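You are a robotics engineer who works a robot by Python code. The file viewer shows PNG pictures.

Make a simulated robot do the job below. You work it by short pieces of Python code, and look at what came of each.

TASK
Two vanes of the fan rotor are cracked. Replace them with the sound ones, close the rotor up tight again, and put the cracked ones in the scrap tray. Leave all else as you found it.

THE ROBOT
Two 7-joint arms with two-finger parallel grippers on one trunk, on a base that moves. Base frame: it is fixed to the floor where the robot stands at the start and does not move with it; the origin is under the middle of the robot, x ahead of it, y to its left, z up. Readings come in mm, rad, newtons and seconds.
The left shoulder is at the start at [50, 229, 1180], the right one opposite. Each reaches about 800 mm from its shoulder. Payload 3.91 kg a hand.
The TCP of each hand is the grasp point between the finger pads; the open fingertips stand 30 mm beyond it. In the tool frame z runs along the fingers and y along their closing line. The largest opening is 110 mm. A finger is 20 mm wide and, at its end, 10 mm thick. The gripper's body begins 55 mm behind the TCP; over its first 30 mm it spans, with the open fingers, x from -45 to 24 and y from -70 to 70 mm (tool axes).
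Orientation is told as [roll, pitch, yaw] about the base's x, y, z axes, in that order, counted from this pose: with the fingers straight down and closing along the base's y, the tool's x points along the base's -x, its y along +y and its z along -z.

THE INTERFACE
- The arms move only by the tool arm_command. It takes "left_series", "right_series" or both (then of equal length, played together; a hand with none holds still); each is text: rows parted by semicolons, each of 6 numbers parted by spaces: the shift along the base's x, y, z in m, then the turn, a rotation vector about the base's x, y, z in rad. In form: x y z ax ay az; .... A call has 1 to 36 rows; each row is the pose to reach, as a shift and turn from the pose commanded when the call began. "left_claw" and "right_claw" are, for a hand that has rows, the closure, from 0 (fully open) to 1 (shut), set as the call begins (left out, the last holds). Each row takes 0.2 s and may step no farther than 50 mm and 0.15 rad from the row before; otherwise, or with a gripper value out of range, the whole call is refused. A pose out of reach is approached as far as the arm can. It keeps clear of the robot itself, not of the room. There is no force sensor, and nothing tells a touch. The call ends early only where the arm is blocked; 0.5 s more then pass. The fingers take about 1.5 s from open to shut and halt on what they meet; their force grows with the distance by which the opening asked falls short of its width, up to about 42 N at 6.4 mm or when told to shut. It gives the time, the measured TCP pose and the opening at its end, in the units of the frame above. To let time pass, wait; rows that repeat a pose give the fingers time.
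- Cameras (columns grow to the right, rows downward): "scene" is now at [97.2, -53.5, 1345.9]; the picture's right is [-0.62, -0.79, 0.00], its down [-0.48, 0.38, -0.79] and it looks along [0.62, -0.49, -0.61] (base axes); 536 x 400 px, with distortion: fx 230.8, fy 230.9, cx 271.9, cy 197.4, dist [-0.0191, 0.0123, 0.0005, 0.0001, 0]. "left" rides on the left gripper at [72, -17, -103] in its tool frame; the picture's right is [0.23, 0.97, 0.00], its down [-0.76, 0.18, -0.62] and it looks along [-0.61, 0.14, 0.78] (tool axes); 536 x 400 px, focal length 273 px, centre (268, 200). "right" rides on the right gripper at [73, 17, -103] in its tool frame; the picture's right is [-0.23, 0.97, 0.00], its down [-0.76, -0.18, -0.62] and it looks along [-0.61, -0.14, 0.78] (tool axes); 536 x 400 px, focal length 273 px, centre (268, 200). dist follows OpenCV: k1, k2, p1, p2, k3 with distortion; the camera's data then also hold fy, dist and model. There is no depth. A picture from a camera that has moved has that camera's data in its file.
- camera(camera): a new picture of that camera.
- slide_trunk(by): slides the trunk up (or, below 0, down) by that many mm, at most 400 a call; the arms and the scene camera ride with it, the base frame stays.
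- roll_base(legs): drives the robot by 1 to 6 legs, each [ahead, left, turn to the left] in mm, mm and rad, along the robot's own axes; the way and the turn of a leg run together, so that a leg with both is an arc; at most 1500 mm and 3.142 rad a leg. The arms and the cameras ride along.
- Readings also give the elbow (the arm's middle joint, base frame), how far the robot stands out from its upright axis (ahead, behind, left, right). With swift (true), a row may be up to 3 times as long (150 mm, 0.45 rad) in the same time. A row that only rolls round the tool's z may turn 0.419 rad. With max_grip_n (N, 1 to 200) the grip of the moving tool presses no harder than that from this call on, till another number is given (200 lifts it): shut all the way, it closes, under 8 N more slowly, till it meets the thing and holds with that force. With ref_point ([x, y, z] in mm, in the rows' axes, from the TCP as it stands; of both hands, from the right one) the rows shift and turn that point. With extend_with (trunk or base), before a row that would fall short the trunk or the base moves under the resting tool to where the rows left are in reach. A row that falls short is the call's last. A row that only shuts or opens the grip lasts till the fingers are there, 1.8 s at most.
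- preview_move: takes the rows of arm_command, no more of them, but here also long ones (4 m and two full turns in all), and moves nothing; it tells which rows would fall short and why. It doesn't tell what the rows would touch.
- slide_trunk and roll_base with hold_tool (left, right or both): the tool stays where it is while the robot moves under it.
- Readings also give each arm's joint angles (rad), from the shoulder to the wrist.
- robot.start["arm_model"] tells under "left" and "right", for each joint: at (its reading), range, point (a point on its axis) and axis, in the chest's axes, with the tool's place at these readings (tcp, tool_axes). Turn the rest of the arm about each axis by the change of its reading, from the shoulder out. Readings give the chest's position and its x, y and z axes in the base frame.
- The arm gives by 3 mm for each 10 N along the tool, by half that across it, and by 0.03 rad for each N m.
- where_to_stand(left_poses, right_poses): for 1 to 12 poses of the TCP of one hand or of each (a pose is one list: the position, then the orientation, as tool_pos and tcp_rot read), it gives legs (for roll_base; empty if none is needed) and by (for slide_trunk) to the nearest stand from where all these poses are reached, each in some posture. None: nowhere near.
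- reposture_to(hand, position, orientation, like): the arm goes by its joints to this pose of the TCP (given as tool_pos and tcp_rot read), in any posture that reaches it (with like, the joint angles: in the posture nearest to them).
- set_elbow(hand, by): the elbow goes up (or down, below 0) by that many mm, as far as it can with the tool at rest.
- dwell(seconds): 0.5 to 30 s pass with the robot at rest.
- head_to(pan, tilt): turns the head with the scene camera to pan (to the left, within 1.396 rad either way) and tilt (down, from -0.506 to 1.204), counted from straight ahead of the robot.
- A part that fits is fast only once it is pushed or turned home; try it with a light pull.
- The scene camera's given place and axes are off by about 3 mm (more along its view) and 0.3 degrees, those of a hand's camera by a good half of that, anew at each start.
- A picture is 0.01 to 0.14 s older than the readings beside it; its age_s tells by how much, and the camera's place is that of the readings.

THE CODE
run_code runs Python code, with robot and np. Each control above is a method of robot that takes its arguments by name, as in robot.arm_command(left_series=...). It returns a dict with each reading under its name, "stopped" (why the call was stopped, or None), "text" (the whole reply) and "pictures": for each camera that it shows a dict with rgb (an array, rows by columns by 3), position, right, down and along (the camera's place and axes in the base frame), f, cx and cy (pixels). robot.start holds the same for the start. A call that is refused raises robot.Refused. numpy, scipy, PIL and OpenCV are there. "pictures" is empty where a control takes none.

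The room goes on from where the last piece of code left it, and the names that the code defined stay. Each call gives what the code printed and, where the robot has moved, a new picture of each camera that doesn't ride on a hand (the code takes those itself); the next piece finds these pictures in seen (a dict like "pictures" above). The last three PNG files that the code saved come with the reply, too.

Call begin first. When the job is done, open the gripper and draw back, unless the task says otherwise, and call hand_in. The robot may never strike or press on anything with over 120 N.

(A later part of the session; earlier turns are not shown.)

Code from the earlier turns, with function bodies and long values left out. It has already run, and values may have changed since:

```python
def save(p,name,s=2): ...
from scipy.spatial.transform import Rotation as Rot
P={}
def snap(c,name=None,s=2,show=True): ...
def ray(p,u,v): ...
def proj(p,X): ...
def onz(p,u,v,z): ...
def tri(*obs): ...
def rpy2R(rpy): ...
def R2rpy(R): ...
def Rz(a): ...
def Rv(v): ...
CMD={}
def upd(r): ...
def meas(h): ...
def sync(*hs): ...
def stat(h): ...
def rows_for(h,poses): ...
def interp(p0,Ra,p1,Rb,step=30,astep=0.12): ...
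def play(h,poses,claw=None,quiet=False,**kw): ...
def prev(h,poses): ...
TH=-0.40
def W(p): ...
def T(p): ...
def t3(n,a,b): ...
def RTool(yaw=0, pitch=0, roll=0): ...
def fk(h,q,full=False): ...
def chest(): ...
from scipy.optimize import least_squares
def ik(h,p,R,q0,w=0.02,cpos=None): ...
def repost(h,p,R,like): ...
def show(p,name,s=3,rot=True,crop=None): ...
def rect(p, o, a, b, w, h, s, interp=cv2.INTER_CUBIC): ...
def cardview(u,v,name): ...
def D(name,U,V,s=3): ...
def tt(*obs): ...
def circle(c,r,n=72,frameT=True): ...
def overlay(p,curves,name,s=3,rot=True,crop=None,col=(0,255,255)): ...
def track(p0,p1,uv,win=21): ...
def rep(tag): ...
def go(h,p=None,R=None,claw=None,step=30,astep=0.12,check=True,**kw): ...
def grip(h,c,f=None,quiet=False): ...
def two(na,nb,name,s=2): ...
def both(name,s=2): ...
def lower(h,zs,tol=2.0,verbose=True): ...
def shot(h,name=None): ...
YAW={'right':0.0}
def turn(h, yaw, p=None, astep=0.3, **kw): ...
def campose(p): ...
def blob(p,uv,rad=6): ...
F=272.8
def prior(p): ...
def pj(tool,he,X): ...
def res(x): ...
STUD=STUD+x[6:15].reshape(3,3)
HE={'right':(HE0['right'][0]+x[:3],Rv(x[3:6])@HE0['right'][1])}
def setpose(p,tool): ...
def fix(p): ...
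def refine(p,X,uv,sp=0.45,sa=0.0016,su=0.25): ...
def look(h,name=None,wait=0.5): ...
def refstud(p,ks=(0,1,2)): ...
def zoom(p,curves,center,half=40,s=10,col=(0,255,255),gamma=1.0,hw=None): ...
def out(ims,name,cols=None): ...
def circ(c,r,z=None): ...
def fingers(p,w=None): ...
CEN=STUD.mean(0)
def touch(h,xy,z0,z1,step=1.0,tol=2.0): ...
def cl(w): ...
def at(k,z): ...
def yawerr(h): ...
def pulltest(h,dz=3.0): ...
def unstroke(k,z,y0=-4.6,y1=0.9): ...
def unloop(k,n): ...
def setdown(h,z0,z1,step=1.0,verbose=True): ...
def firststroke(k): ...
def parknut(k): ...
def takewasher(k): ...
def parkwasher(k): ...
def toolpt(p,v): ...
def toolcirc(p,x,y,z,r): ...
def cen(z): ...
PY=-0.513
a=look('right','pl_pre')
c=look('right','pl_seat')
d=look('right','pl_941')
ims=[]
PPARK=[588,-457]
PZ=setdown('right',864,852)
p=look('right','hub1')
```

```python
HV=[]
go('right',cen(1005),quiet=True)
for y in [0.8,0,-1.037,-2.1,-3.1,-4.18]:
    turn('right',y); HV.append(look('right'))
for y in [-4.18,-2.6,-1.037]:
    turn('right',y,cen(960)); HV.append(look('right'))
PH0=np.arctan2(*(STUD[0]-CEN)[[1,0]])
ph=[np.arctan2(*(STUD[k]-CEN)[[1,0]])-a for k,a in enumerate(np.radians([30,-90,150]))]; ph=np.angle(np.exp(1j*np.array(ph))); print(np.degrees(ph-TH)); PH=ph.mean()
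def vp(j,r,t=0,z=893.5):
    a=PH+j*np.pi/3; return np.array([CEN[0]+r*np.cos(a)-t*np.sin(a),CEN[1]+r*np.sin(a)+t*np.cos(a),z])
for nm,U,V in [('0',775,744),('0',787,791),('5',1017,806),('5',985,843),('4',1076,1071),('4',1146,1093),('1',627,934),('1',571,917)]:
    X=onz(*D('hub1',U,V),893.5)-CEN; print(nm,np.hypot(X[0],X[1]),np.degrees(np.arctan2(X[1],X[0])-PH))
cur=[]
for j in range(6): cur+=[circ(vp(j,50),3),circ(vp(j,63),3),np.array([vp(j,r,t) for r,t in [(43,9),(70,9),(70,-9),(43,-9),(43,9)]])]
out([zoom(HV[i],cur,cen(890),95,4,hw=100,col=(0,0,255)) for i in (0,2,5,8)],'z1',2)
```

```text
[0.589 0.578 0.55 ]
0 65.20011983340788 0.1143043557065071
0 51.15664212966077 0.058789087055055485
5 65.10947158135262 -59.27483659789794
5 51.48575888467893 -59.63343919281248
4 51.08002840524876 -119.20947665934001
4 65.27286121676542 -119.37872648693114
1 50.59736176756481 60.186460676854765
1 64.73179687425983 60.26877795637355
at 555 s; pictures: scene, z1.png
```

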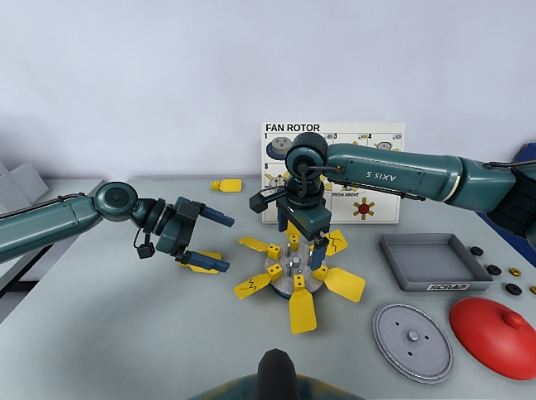

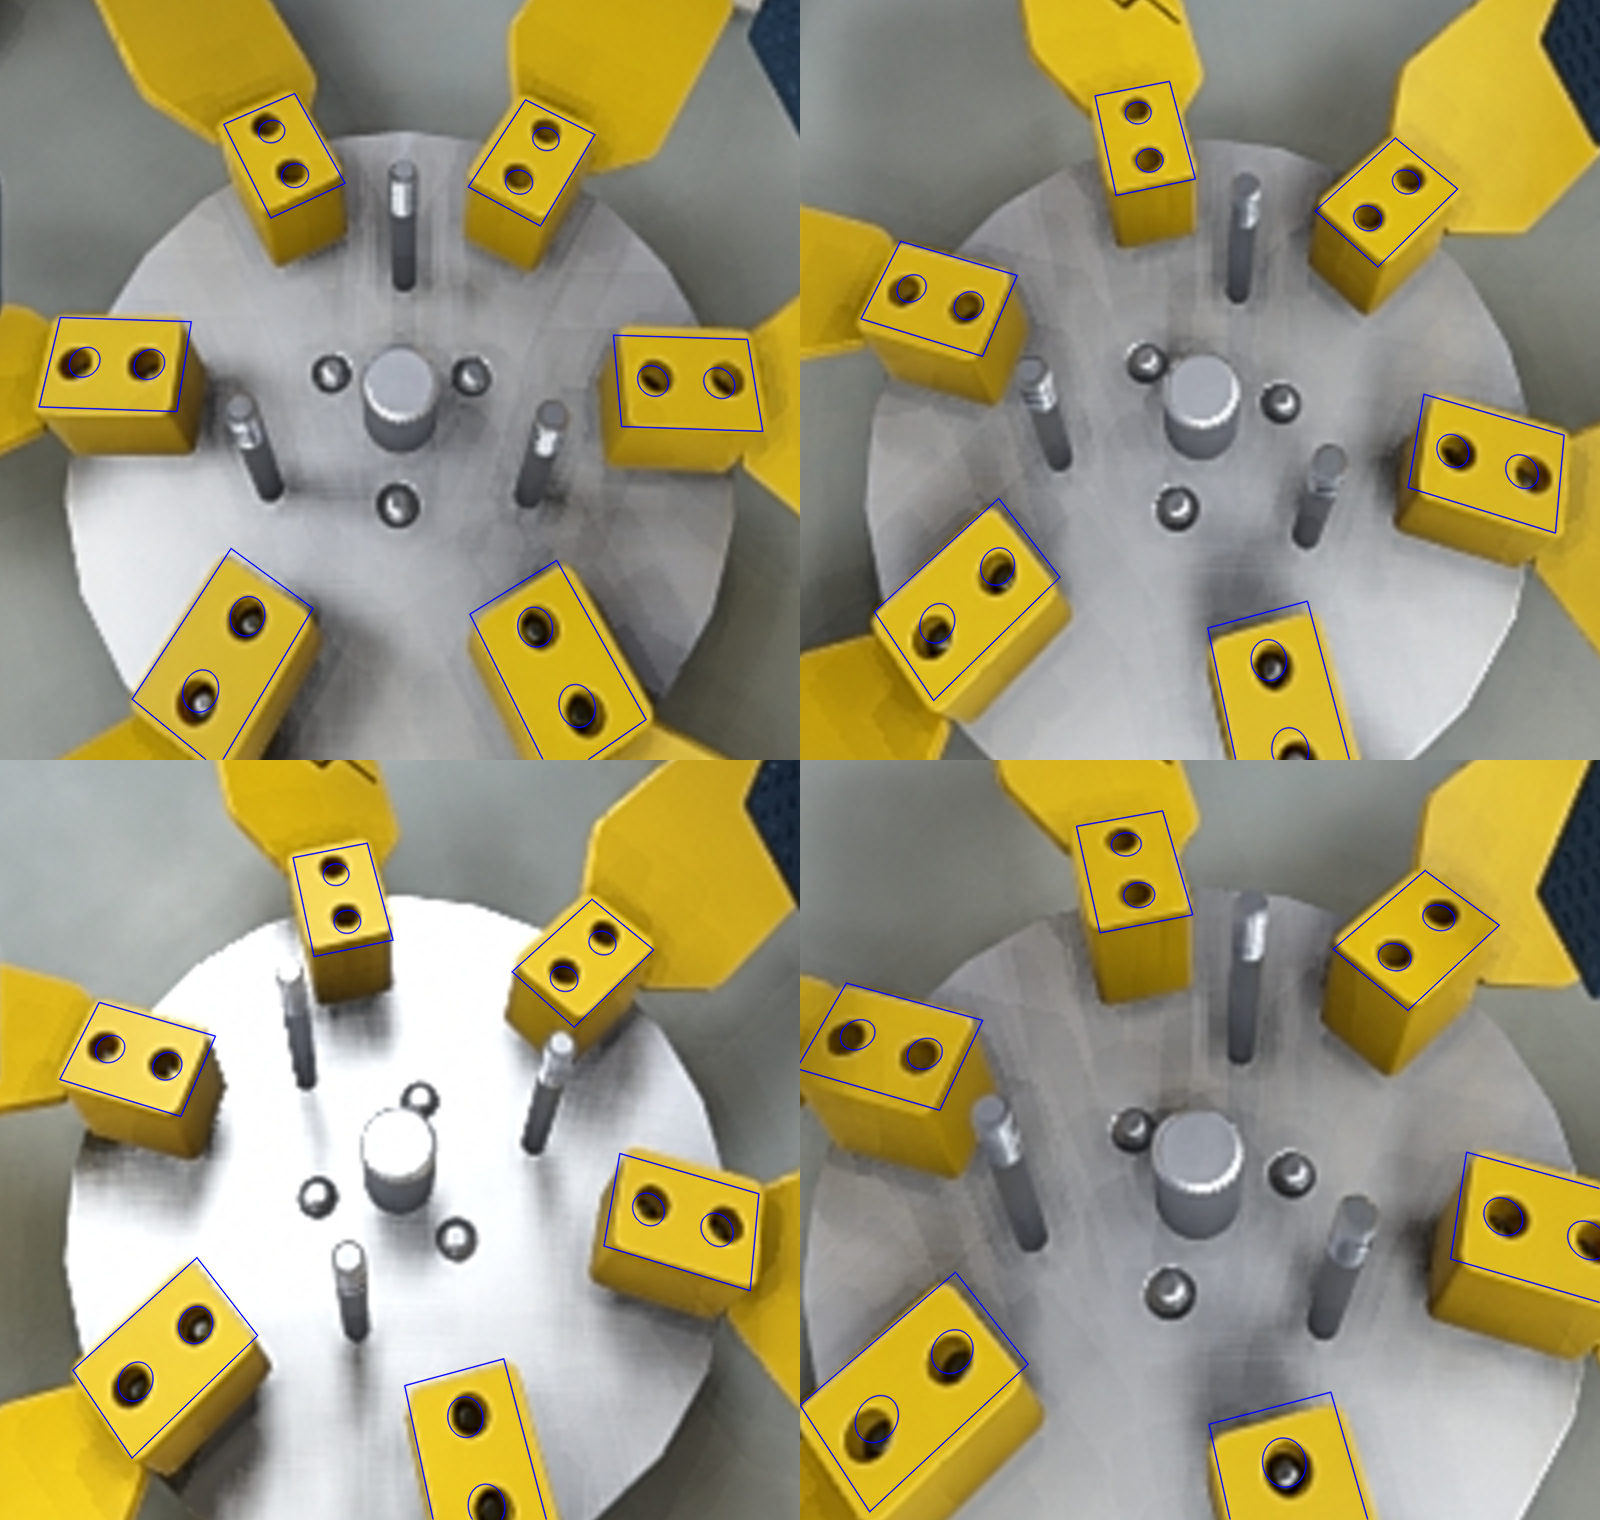

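```python
from scipy.ndimage import map_coordinates, gaussian_filter1d
def chan(p,w):
    return p['rgb'].astype(float)@np.array(w,float)
def find_edges(img,uv,nrm,rng,sign,minstr=6):
    t=np.arange(-rng-1,rng+1.01,0.25)
    q=uv[:,None,:]+t[None,:,None]*nrm[:,None,:]
    prof=map_coordinates(img,[q[...,1]-.5,q[...,0]-.5],order=3,mode='nearest')
    g=gaussian_filter1d(prof,2.0,axis=1,order=1)*4
    g=np.abs(g) if sign==0 else g*sign
    gw=g*np.exp(-0.5*(t/(rng*1.0))**2); gw[:,:4]=-1; gw[:,-4:]=-1
    j=np.argmax(gw,1); i=np.arange(len(uv))
    for _ in range(4): j=np.clip(j+(g[i,np.minimum(j+1,len(t)-1)]>g[i,j]).astype(int)-(g[i,j-1]>g[i,j]).astype(int),1,len(t)-2)
    a,b,c=g[i,j-1],g[i,j],g[i,j+1]; d=np.clip(0.5*(a-c)/np.where(abs(a-2*b+c)<1e-9,-1e-9,a-2*b+c),-1,1)
    off=t[j]+0.25*d
    return uv+off[:,None]*nrm,(b>minstr)&(abs(off)<rng+.3),b
def ring(c,r,n=24,R=None):
    a=np.arange(n)*2*np.pi/n; v=np.stack([np.cos(a),np.sin(a),0*a],1)*r
    return np.array(c)+(v if R is None else v@R.T)
def fitring(p,c,r,w=(1,0,0),sign=1,R=None,rngs=(4,2.5,1.5),minstr=8):
    """2D shift of a projected circle to the picture's edge; returns image position of the centre, radius scale, quality"""
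    img=chan(p,w); uv=proj(p,ring(c,r,32,R)); c0=proj(p,c)[0]
    if uv.min()<4 or uv[:,0].max()>531: return None
    tg=np.roll(uv,-1,0)-np.roll(uv,1,0); n=np.stack([tg[:,1],-tg[:,0]],1); n/=np.linalg.norm(n,axis=1)[:,None]
    if np.mean(np.sum(n*(uv-c0),1))<0: n=-n
    x=np.zeros(3)
    for rg in rngs:
        e,ok,st=find_edges(img,uv+x[:2]+x[2]*n,n,rg,sign,minstr)
        if ok.sum()<12: return None
        f=lambda x: np.r_[np.sum((uv+x[:2]+x[2]*n-e)*n,1)[ok]/0.3,x[2]/0.15]
        x=least_squares(f,x,loss='cauchy').x
    rr=f(x)[:-1]*0.3
    return c0+x[:2],x[2],np.mean(abs(rr)<0.5)*ok.mean()
def darkseed(p,c,r,w=(1,0,0),rad=5):
    img=chan(p,w); uv=proj(p,c)[0]; rp=r*F/np.linalg.norm(np.array(c)-p['position'])
    from scipy.ndimage import gaussian_filter
    g=gaussian_filter(img,rp*0.6)-gaussian_filter(img,rp*1.3)
    yy,xx=np.mgrid[:400,:536]; m=np.hypot(xx+.5-uv[0],yy+.5-uv[1])<rad
    j=np.unravel_index(np.argmin(np.where(m,g,1e9)),g.shape); return np.array([j[1]+.5,j[0]+.5])
HOLE={(j,i):vp(j,r,0,893.2) for j in range(6) for i,r in enumerate((50.6,64.5))}
HO=[]
for vi,p in enumerate(HV):
    for key,X in HOLE.items():
        f=fitring(p,X,3.1)
        if f and f[2]>0.6: HO.append((vi,key,f[0],f[1],f[2]))
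print(len(HO),np.mean([o[3] for o in HO]))
keys=list(HOLE); PRV=[prior(p['raw']) for p in HV]
def res(x):
    H=x[:24].reshape(12,2); z=x[24]; d=x[25:].reshape(-1,6)
    r=[(d[:,:3]/0.45).ravel(),(d[:,3:]/0.0016).ravel()]
    for vi,key,uv,_,_ in HO:
        X=HOLE[key]+np.r_[H[keys.index(key)],z]
        r.append((pj((PRV[vi][0]+d[vi,:3],Rv(d[vi,3:])@PRV[vi][1]),HE['right'],X)[0]-uv)/0.2)
    return np.concatenate(r)
s=least_squares(res,np.zeros(25+6*len(HV)),loss='soft_l1',x_scale=np.r_[[1]*25,([1]*3+[.003]*3)*len(HV)])
print('rms',np.std(res(s.x)[6*len(HV):])*.2,'z',893.2+s.x[24])
for n_,key in enumerate(keys): HOLE[key]=HOLE[key]+np.r_[s.x[2*n_:2*n_+2],s.x[24]]
HC=np.mean(list(HOLE.values()),0); print(T(HC),T(CEN))
for key in keys:
    v=Rz(-PH-key[0]*np.pi/3)@(HOLE[key]-HC); print(key,v[:2],sum(o[1]==key for o in HO))
```

```text
106 0.1574754946274841
rms 0.10475351223474814 z 894.1377177468383
[ 727.257 -236.986  894.138] [ 727.324 -237.594  918.575]
(0, 0) [50.493  0.462] 9
(0, 1) [64.464  0.668] 9
(1, 0) [50.502  0.521] 9
(1, 1) [64.468  0.667] 9
(2, 0) [50.524  0.426] 9
(2, 1) [64.455  0.604] 8
(3, 0) [50.522  0.445] 9
(3, 1) [64.426  0.586] 8
(4, 0) [50.584  0.493] 9
(4, 1) [64.514  0.602] 9
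(5, 0) [50.545  0.501] 9
(5, 1) [64.533  0.629] 9
at 555 s; pictures: none, as the robot has not moved
```

```python
PH+=0.0094; CEN=np.array([HC[0],HC[1],918.6]); ZR=894.1
HOLE={(j,i):vp(j,r,0,ZR) for j in range(6) for i,r in enumerate((50.5,64.5))}
STUD=np.array([CEN+31*np.array([np.cos(PH+a),np.sin(PH+a),0]) for a in np.radians([30,-90,150])])
PRESENT=[0,1,2,3,4,5]
def occluded(p,X,margin=3):
    # is X hidden by the own fingers / body? crude test by colour near the point
    uv=proj(p,X)[0]
    return not(8<uv[0]<528 and 8<uv[1]<215)
def refhub(p,vanes=None,verbose=False):
    for it in range(2):
        X=[];U=[]
        for key,x in HOLE.items():
            if key[0] not in (vanes or PRESENT) or occluded(p,x): continue
            f=fitring(p,x,3.2,rngs=(4,2.5,1.5) if it==0 else (2,1.5))
            if f and f[2]>0.7: X.append(x);U.append(f[0])
        p['n']=len(X)
        if len(X)>=2: refine(p,np.array(X),np.array(U),su=0.12)
    if verbose: print('n',p['n'],'rms',np.round(np.std(p.get('res',[0])),2),'true-cmd',T(p['tool'][0]-p['cmd'][0]),1000*Rot.from_matrix(p['tool'][1]@p['cmd'][1].T).as_rotvec())
    return p
go('left',W([722,20,975]),RTool(-1.52,1.0),quiet=True)
VY={5:PH-TH-np.pi/3,2:PH-TH+2*np.pi/3-2*np.pi}; print(VY)
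ZG=906.0
j=5
turn('right',VY[j],claw=cl(32)); go('right',vp(j,57,0,950),quiet=True)
p=refhub(look('right'),verbose=True)
go('right',vp(j,57,0,ZG),step=8,quiet=True)
p=refhub(look('right','v5_open'),vanes=[0,1,3,4],verbose=True); show(p,'a',2)
```

```text
{5: np.float64(-1.0278086501728292), 2: np.float64(-4.169401303762623)}
n 6 rms 0.14 true-cmd [ 0.402  0.644 -2.072] [-2.575 -1.125 -0.731]
n 4 rms 0.22 true-cmd [ 0.108  1.047 -1.021] [-2.73  -0.729 -1.199]
at 560 s; pictures: scene, a.png
```

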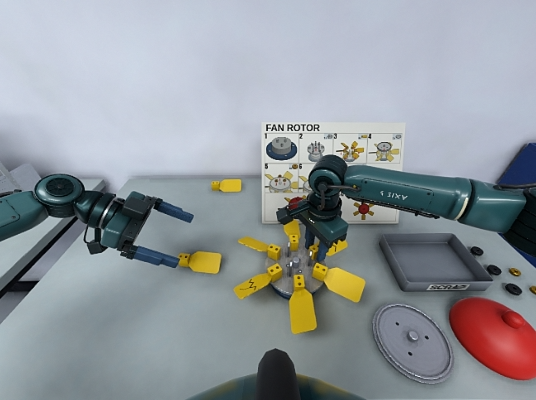

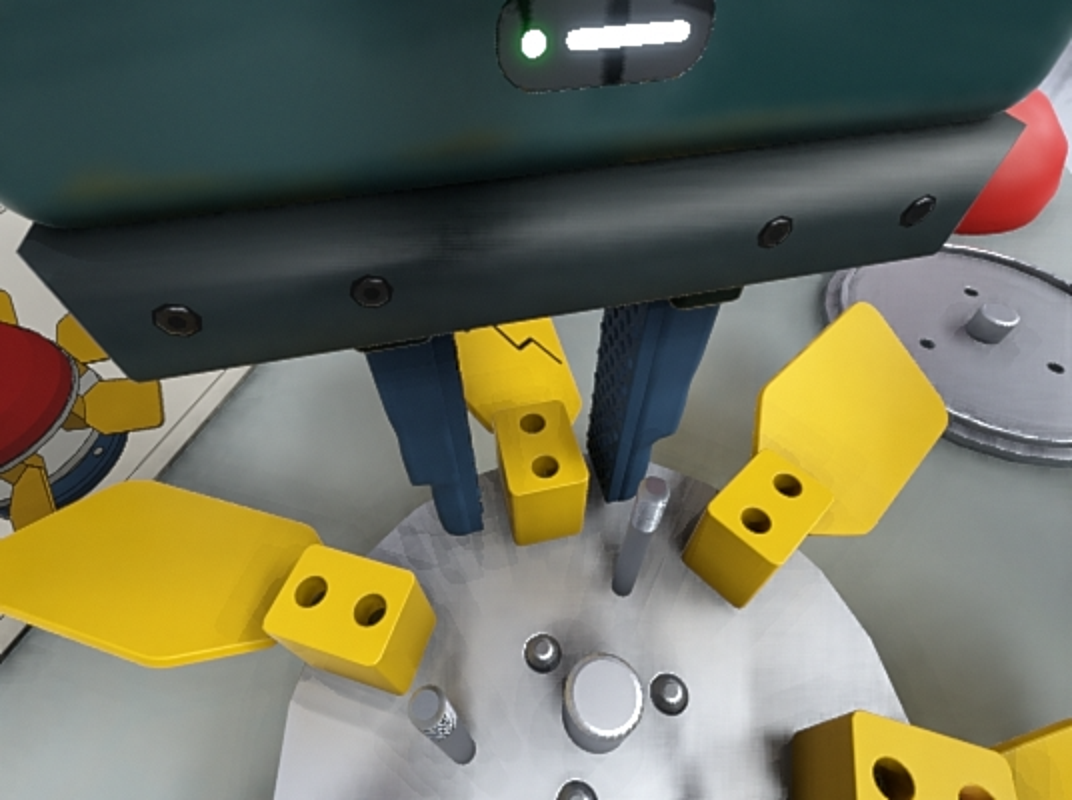

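```python
grip('right',1.0)
p=refhub(look('right','v5_seat'),vanes=[0,1,3,4],verbose=True); snap('left','v5_seatL',show=False)
for dz in (2,4,7):
    go('right',vp(5,57,0,ZG+dz),quiet=True); print(dz,T(meas('right')[0]-CMD['right'][0]),yawerr('right'))
p=refhub(look('right','v5_7'),vanes=[0,1,3,4],verbose=True); snap('left','v5_7L',show=False)
out([zoom(P[n],[],vp(5,45,0,885),60,5) for n in ('v5_seat','v5_7','v5_seatL','v5_7L')],'z1',2)
```

```text
right width 19.3 err [ 1.182  0.07  -1.3  ] None
n 4 rms 0.25 true-cmd [ 0.039  0.408 -1.063] [ -3.193  -1.13  -12.245]
2 [ 1.667 -0.051 -0.9  ] [-0.004 -0.001  0.002]
4 [-0.823  0.959 -1.1  ] [-0.004 -0.001  0.002]
7 [ 0.512  0.112 -0.5  ] [-0.004 -0.003 -0.002]
n 4 rms 0.22 true-cmd [ 0.024  0.321 -0.823] [ -2.47   -1.562 -12.321]
at 564 s; pictures: scene, z1.png
```

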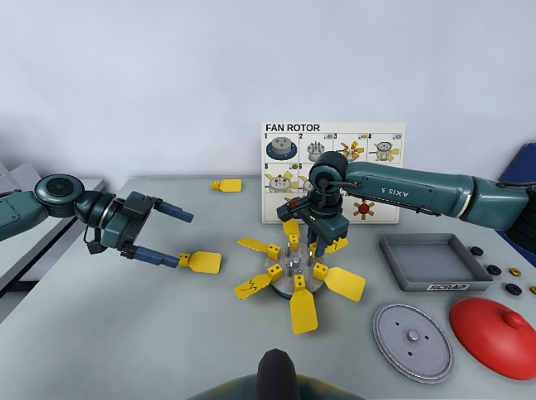

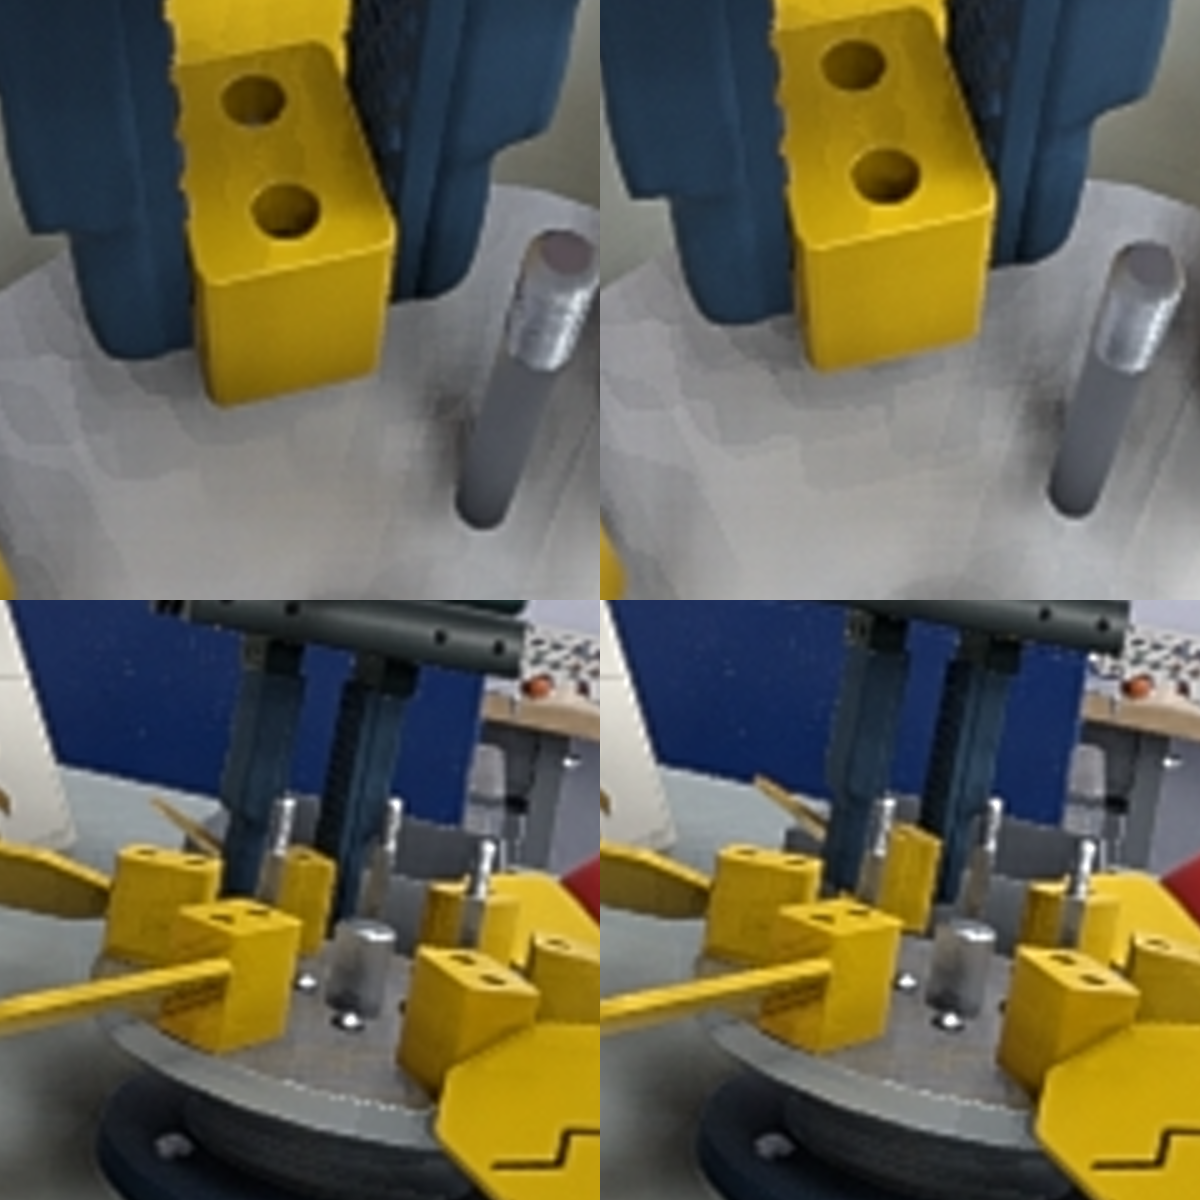

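```python
def sethub(ph):
    global PH,HOLE,STUD
    PH=ph; HOLE={(j,i):vp(j,r,0,ZR) for j in range(6) for i,r in enumerate((50.5,64.5))}
    STUD=np.array([CEN+31*np.array([np.cos(PH+a),np.sin(PH+a),0]) for a in np.radians([30,-90,150])])
def refine_h(p,X,uv,sp=0.5,sa=0.0018,su=0.12,sh=0.02):
    t0=prior(p['raw'])
    def f(d): return np.r_[d[:3]/sp,d[3:6]/sa,d[6]/sh,((pj((t0[0]+d[:3],Rv(d[3:6])@t0[1]),HE[p['h']],(X-CEN)@Rz(d[6]).T+CEN)-uv)/su).ravel()]
    s=least_squares(f,np.zeros(7),x_scale=[1,1,1,.003,.003,.003,.003],loss='soft_l1'); d=s.x
    p['res']=f(d)[7:]*su; sethub(PH+d[6]); p['PH']=PH
    return setpose(p,(t0[0]+d[:3],Rv(d[3:6])@t0[1]))
def refhub(p,vanes=None,verbose=False):
    for it in range(2):
        X=[];U=[]
        for key,x in HOLE.items():
            if key[0] not in (vanes or PRESENT) or occluded(p,x): continue
            f=fitring(p,x,3.2,rngs=(4,2.5,1.5) if it==0 else (2,1.5))
            if f and f[2]>0.7: X.append(x);U.append(f[0])
        p['n']=len(X)
        if len(X)>=2: refine_h(p,np.array(X),np.array(U))
    if verbose: print('n',p['n'],'rms',np.round(np.std(p.get('res',[0])),2),'hub',round(PH-TH,4),'true-cmd',T(p['tool'][0]-p['cmd'][0]),1000*Rot.from_matrix(p['tool'][1]@p['cmd'][1].T).as_rotvec())
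    return p
PRESENT=[0,1,2,3,4]
for n in ('v5_seat','v5_7'): refhub(P[n],verbose=True)
pos=CMD['right'][0].copy(); ims=[]
for dz in (14,22,32,50):
    go('right',[pos[0],pos[1],ZG+dz],quiet=True,step=4); print(dz,T(meas('right')[0]-CMD['right'][0]))
    p=refhub(look('right','v5_%d'%dz),verbose=True); ims.append(zoom(p,[],vp(5,50,0,885),55,5))
out(ims,'z1',2)
def heldholes(p,x0=0,z0=11.9,rngs=(5,3,1.5)):
    o=[]
    for xx in (7,-7):
        f=fitring(p,toolpt(p,[x0+xx,0,z0]),3.2,rngs=rngs); o.append(f)
    return o
for n in ('v5_seat','v5_7','v5_22','v5_50'): print(heldholes(P[n]))
```

```text
n 4 rms 0.22 hub 0.0345 true-cmd [ 0.756  0.819 -1.09 ] [-3.414 -0.72   1.012]
n 4 rms 0.2 hub 0.0338 true-cmd [ 0.709  0.726 -0.847] [-2.636 -1.324  0.725]
14 [1.997 0.197 0.4  ]
n 4 rms 0.17 hub 0.0343 true-cmd [1.055 0.651 0.013] [-3.072  0.375  0.585]
22 [ 0.36   1.242 -1.1  ]
n 4 rms 0.16 hub 0.0324 true-cmd [ 1.012  0.381 -0.355] [-2.543 -1.649 -0.816]
32 [ 0.891 -0.27  -1.   ]
n 4 rms 0.15 hub 0.0324 true-cmd [ 1.088  0.451 -0.565] [-2.488 -2.351 -0.586]
50 [ 0.955 -0.678 -0.4  ]
n 4 rms 0.14 hub 0.0323 true-cmd [ 1.174  0.506 -0.219] [-1.891 -1.486 -0.924]
[(array([263.735, 164.775]), np.float64(0.12155107341238143), np.float64(1.0)), (array([270.226, 186.919]), np.float64(0.17627661043806162), np.float64(1.0))]
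[(array([263.724, 164.774]), np.float64(0.11142871981875903), np.float64(0.96875)), (array([270.209, 186.919]), np.float64(0.17437014738100878), np.float64(1.0))]
[(array([263.729, 164.777]), np.float64(0.11353636416498135), np.float64(1.0)), (array([270.226, 186.923]), np.float64(0.1799385627753369), np.float64(1.0))]
[(array([263.725, 164.765]), np.float64(0.11652512551383618), np.float64(1.0)), (array([270.213, 186.916]), np.float64(0.18823054986931542), np.float64(1.0))]
at 570 s; pictures: scene, z1.png
```

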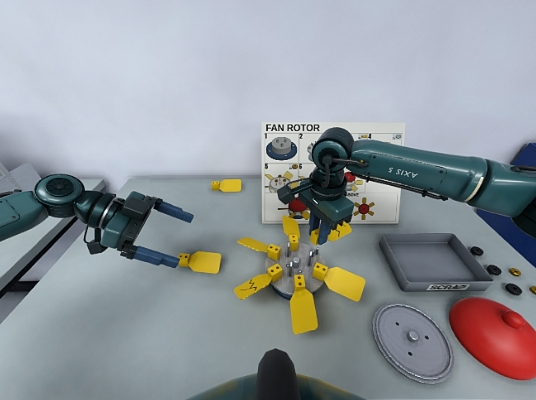

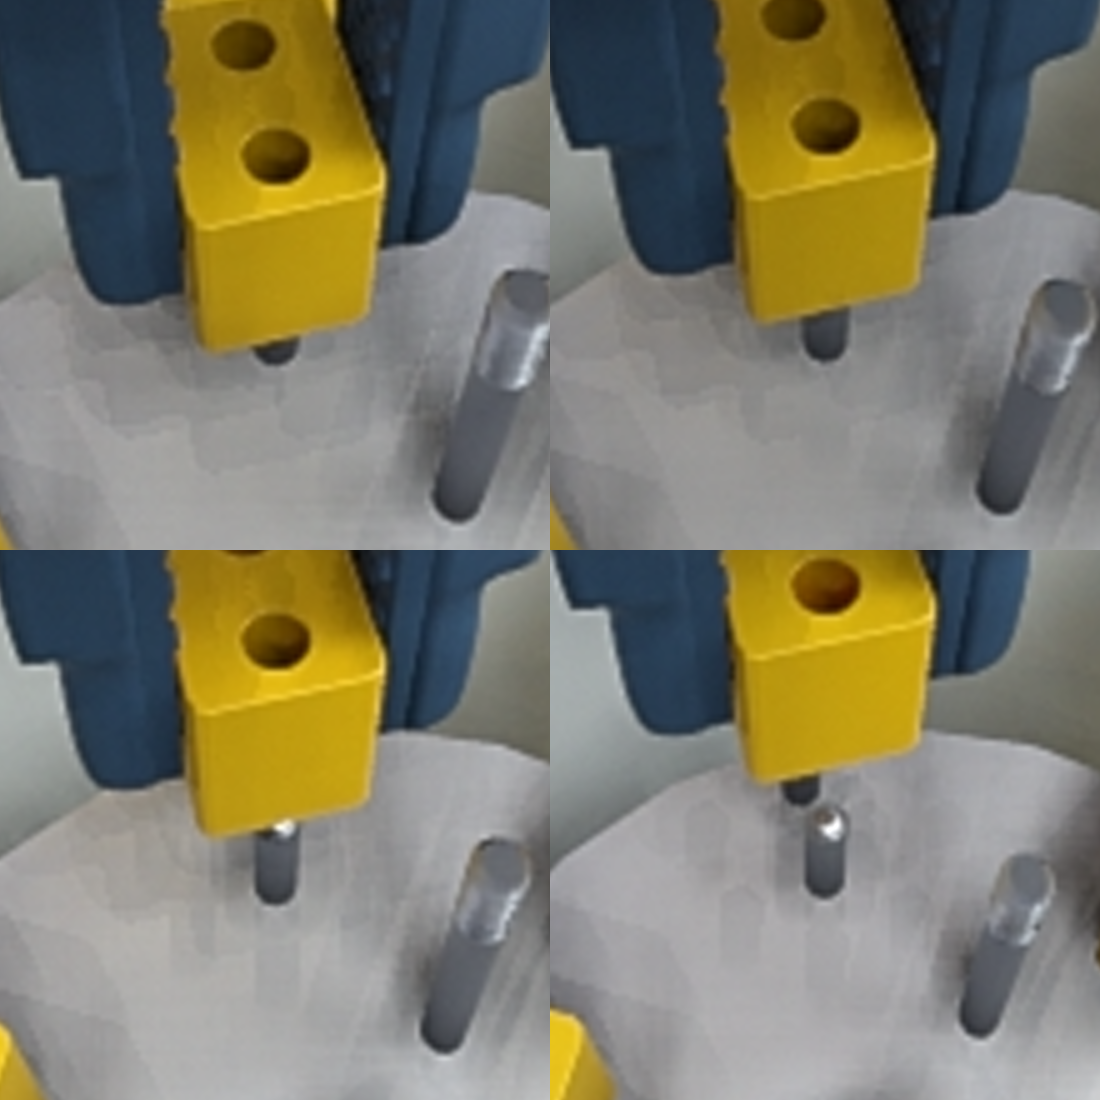

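```python
go('right',[pos[0],pos[1],990],quiet=True)
turn('right',-np.pi/2,W([762,-535,990]))
p=look('right','tray1')
rim=np.array([W([x,y,861]) for x,y in [(692,-484),(833,-484),(833,-678),(692,-678),(692,-484)]])
overlay(p,[rim],'a',2)
```

```text
at 573 s; pictures: scene, a.png
```

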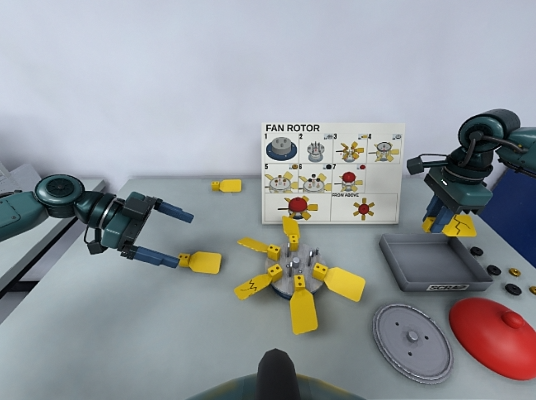

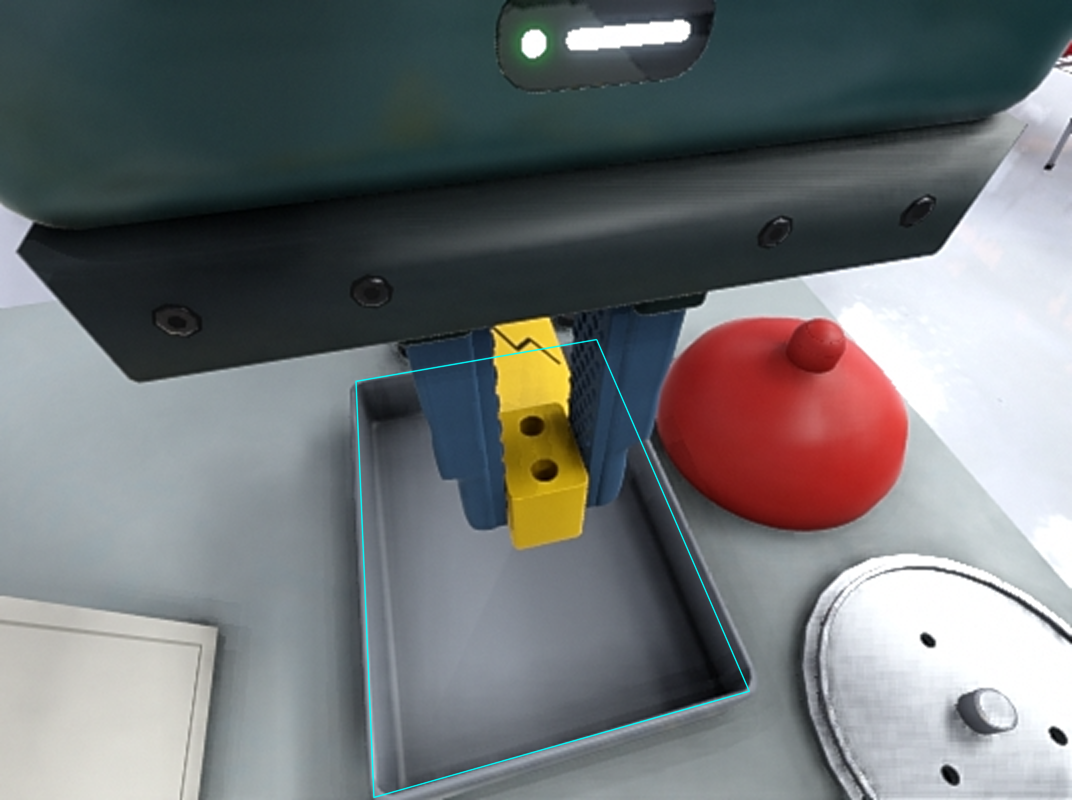

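```python
go('right',W([791,-530,990]),quiet=True); go('right',W([791,-530,880]),quiet=True,step=20)
zc=setdown('right',868,855); print(zc)
go('right',W([791,-530,zc]),quiet=True); grip('right',cl(30))
go('right',W([791,-530,990]),quiet=True,step=12)
p=look('right'); show(p,'a',2)
turn('right',VY[5],cen(1000),claw=cl(32))
turn('right',PH-TH+2*np.pi/3-2*np.pi)
go('right',vp(2,57,0,950),quiet=True)
p=refhub(look('right'),verbose=True); show(p,'b',2)
```

```text
[(867.0, 865.9), (866.0, 865.3), (865.0, 865.2), (864.0, 864.3), (863.0, 864.1), (862.0, 863.9)]
863.9
right width 30.5 err [0.94  0.172 0.2  ] None
n 6 rms 0.15 hub 0.0338 true-cmd [ 1.628 -0.768 -1.643] [-1.202 -2.236  0.687]
at 590 s; pictures: scene, a.png, b.png
```

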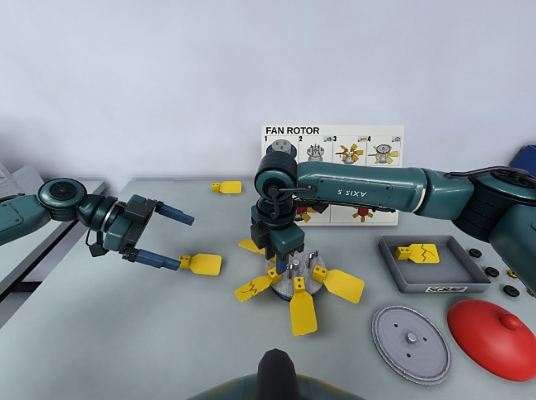

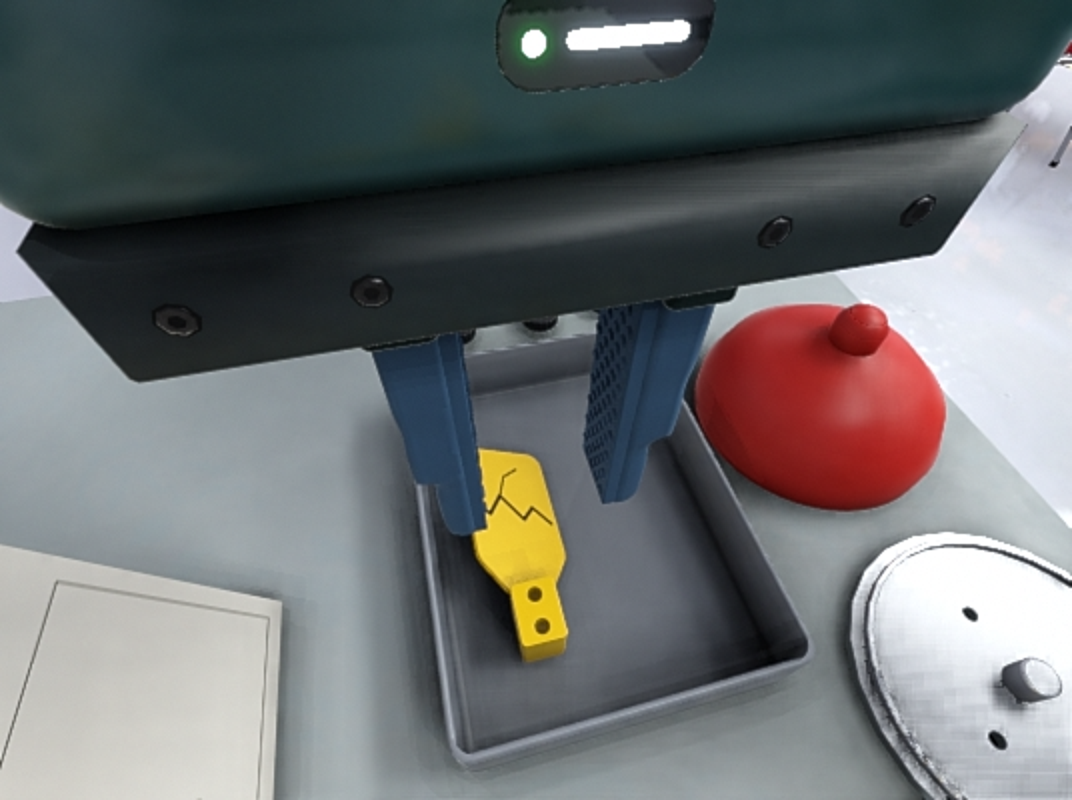

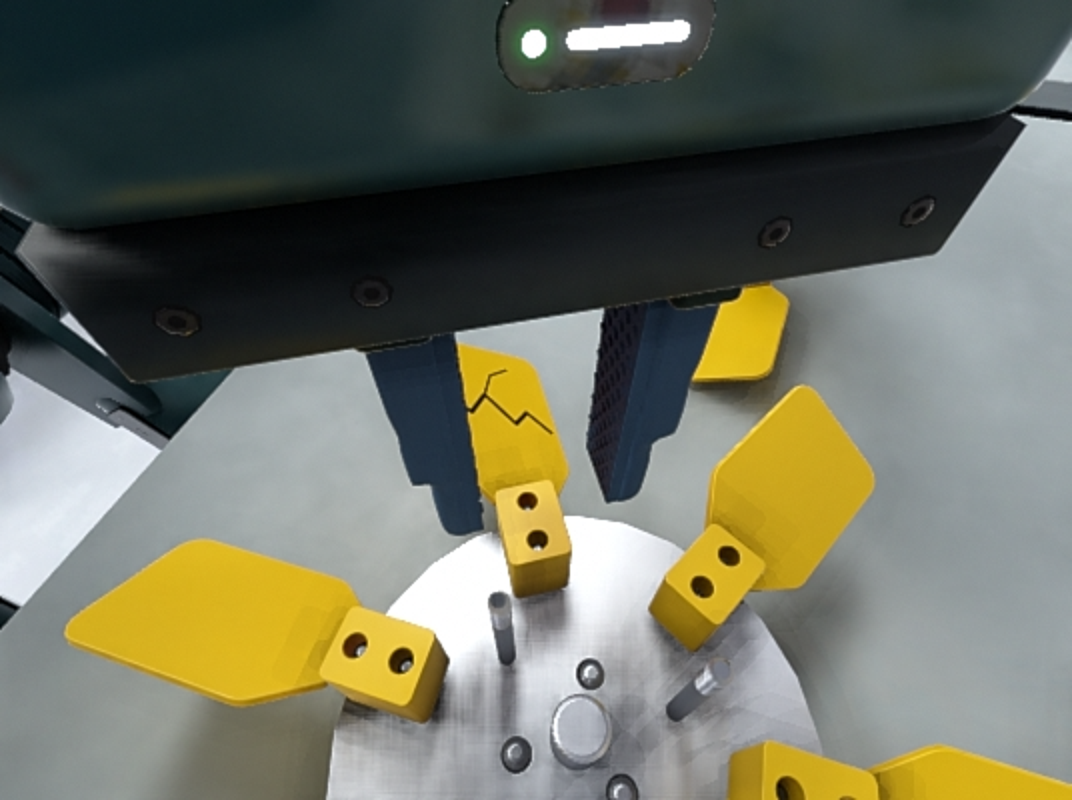

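```python
def servo(h,target,ref,tol=0.3,n=4,zfix=True,verbose=True):
    """target(): wanted true (pos,R); ref(p): refines picture's pose"""
    for i in range(n):
        p=ref(look(h)); tp,tR=target()
        e=tp-p['tool'][0]; ea=Rot.from_matrix(tR@p['tool'][1].T).as_rotvec()
        if verbose: print('  servo n',p.get('n'),'err',T(e),1000*T(ea))
        if np.linalg.norm(e[:2])<tol and abs(ea[2])<0.006 or i==n-1: return p,e
        if not zfix: e[2]=0
        ea[:2]*=0.5
        go(h,CMD[h][0]+e,Rv(ea)@CMD[h][1],quiet=True)
def vyaw(j): return PH-TH+j*np.pi/3-2*np.pi
go('right',vp(2,57,0,ZG),step=8,quiet=True)
p,e=servo('right',lambda:(vp(2,57,0,ZG),RTool(vyaw(2))),lambda p:refhub(p,[0,1,3,4]))
grip('right',1.0); PRESENT=[0,1,3,4]
p=refhub(look('right','v2_seat'),verbose=True); snap('left','v2_seatL',show=False)
pos=CMD['right'][0].copy(); ims=[]
for dz in (3,7,14,22,32,50):
    go('right',pos+[0,0,dz],quiet=True,step=4); print(dz,T(meas('right')[0]-CMD['right'][0]))
    if dz>10: p=refhub(look('right','v2_%d'%dz),verbose=True); ims.append(zoom(p,[],vp(2,50,0,885),45,4))
out(ims,'z1')
for n in ('v2_seat','v2_22','v2_50'): print(heldholes(P[n]))
show(snap('left','v2_50L',show=False),'a',2)
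```

```text
servo n 4 err [-1.142  0.584  0.175] [-0.348  0.726  0.546]
  servo n 4 err [-0.215 -0.389 -0.872] [-0.051  1.43   1.047]
  servo n 4 err [ 0.903 -0.481  0.213] [-0.022  0.868  0.655]
  servo n 4 err [-0.186  0.596  0.143] [0.562 0.846 0.893]
right width 19.2 err [ 0.337 -0.534  0.184] None
n 4 rms 0.19 hub 0.0338 true-cmd [ 0.639 -0.318  0.349] [-1.333 -2.032 -1.528]
3 [ 0.763  0.514 -0.816]
7 [ 0.178 -0.927 -0.816]
14 [ 1.074 -0.223 -1.616]
n 4 rms 0.16 hub 0.0282 true-cmd [ 1.037 -0.119 -0.314] [-0.919 -2.81  -1.071]
22 [-0.697  0.114 -1.116]
n 4 rms 0.17 hub 0.0284 true-cmd [ 0.895  0.013 -0.021] [-1.098 -3.003 -0.99 ]
32 [ 0.698 -1.902  0.784]
n 4 rms 0.15 hub 0.0307 true-cmd [ 1.166 -0.745 -0.285] [-0.989 -2.781 -1.096]
50 [-0.113 -1.267 -1.316]
n 4 rms 0.11 hub 0.0301 true-cmd [ 0.099 -0.635 -0.35 ] [-1.36  -2.675 -1.827]
[(array([264.275, 164.995]), np.float64(0.19523091225340736), np.float64(1.0)), (array([270.663, 186.826]), np.float64(0.1082748193674749), np.float64(1.0))]
[None, (array([272.773, 188.794]), np.float64(-0.8251978727533323), np.float64(0.90625))]
[None, (array([272.802, 188.797]), np.float64(-0.81095043245527), np.float64(0.90625))]
at 604 s; pictures: scene, z1.png, a.png
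```

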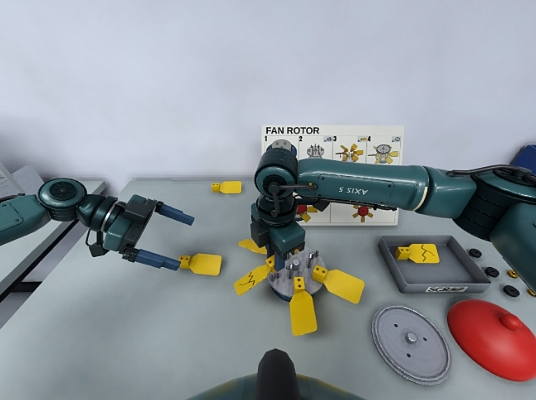

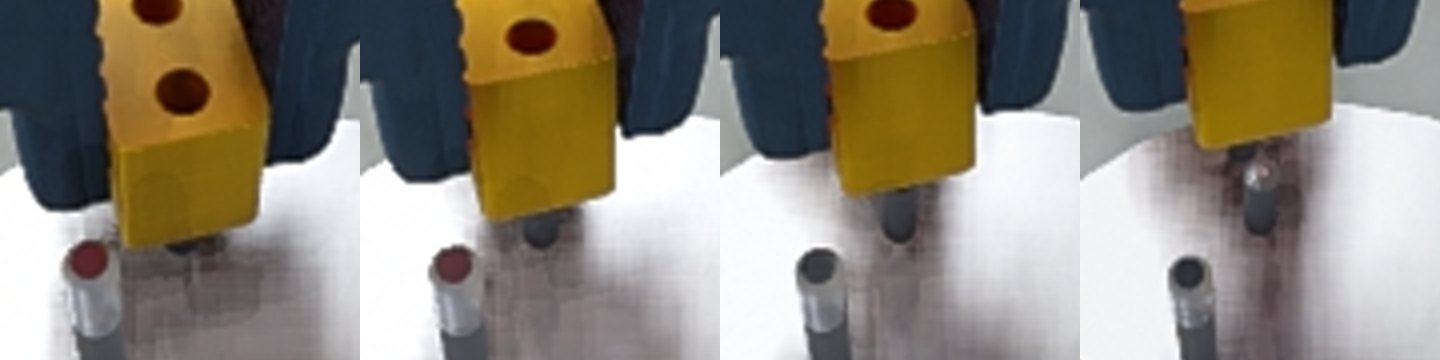

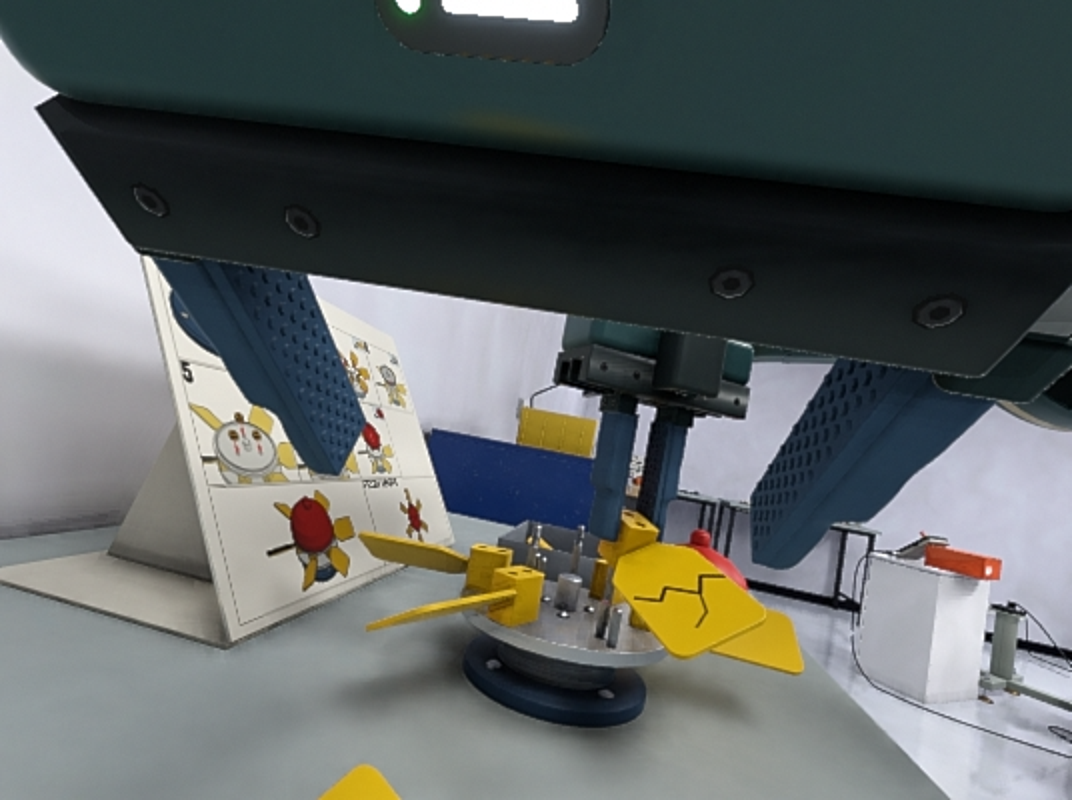

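```python
out([zoom(P[n],[],(268,165),55,4,hw=45) for n in ('v5_50','v2_14','v2_22','v2_50')],'z1')
print([ (n,P[n]['w']) for n in ('v5_seat','v5_50','v2_seat','v2_14','v2_22','v2_50')])
out([zoom(P[n],[],vp(2,70,0,900),45,7,hw=70) for n in ('v2_seatL','v2_50L')],'z2',1)
```

```text
[('v5_seat', 19.2), ('v5_50', 19.2), ('v2_seat', 19.2), ('v2_14', 19.2), ('v2_22', 19.5), ('v2_50', 19.2)]
at 604 s; pictures: z1.png, z2.png
```

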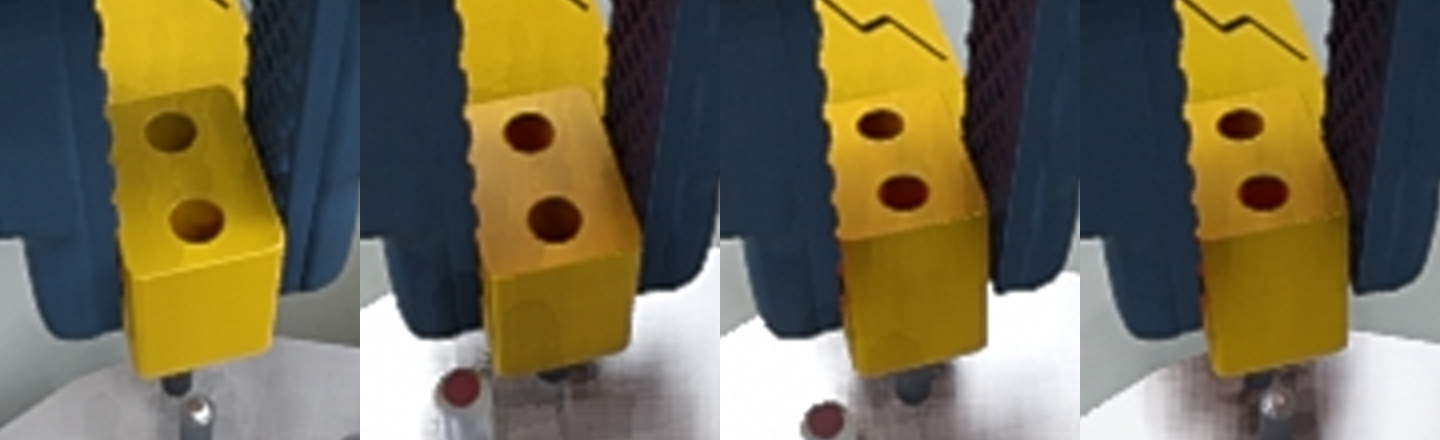

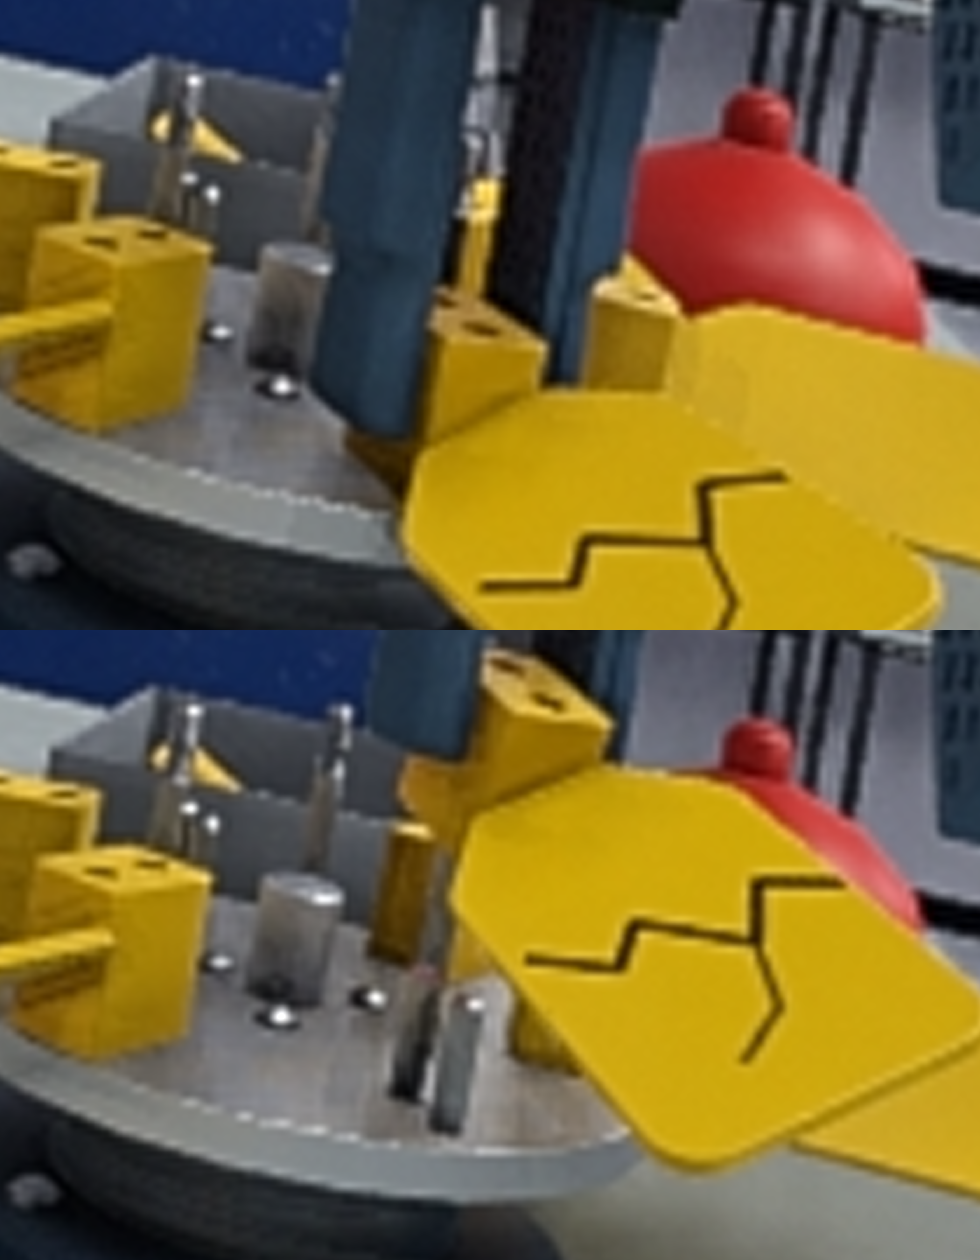

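```python
YAW['right']=vyaw(2)
go('right',[pos[0],pos[1],1010],quiet=True,step=15)
turn('right',YAW['right'],cen(1010)); turn('right',-np.pi/2,astep=0.2)
go('right',W([735,-535,1000]),RTool(-np.pi/2,0.22),quiet=True,step=20)
p=look('right'); overlay(p,[rim],'a',2)
go('right',W([735,-535,885]),quiet=True,step=15)
zc=setdown('right',872,853); print(zc)
```

```text
[(871.0, 871.2), (870.0, 869.4), (869.0, 869.3), (868.0, 868.6), (867.0, 867.3), (866.0, 866.8), (865.0, 865.5), (864.0, 865.0), (863.0, 865.9), (862.0, 865.8), (861.0, 865.7)]
865.7
at 620 s; pictures: scene, a.png
```

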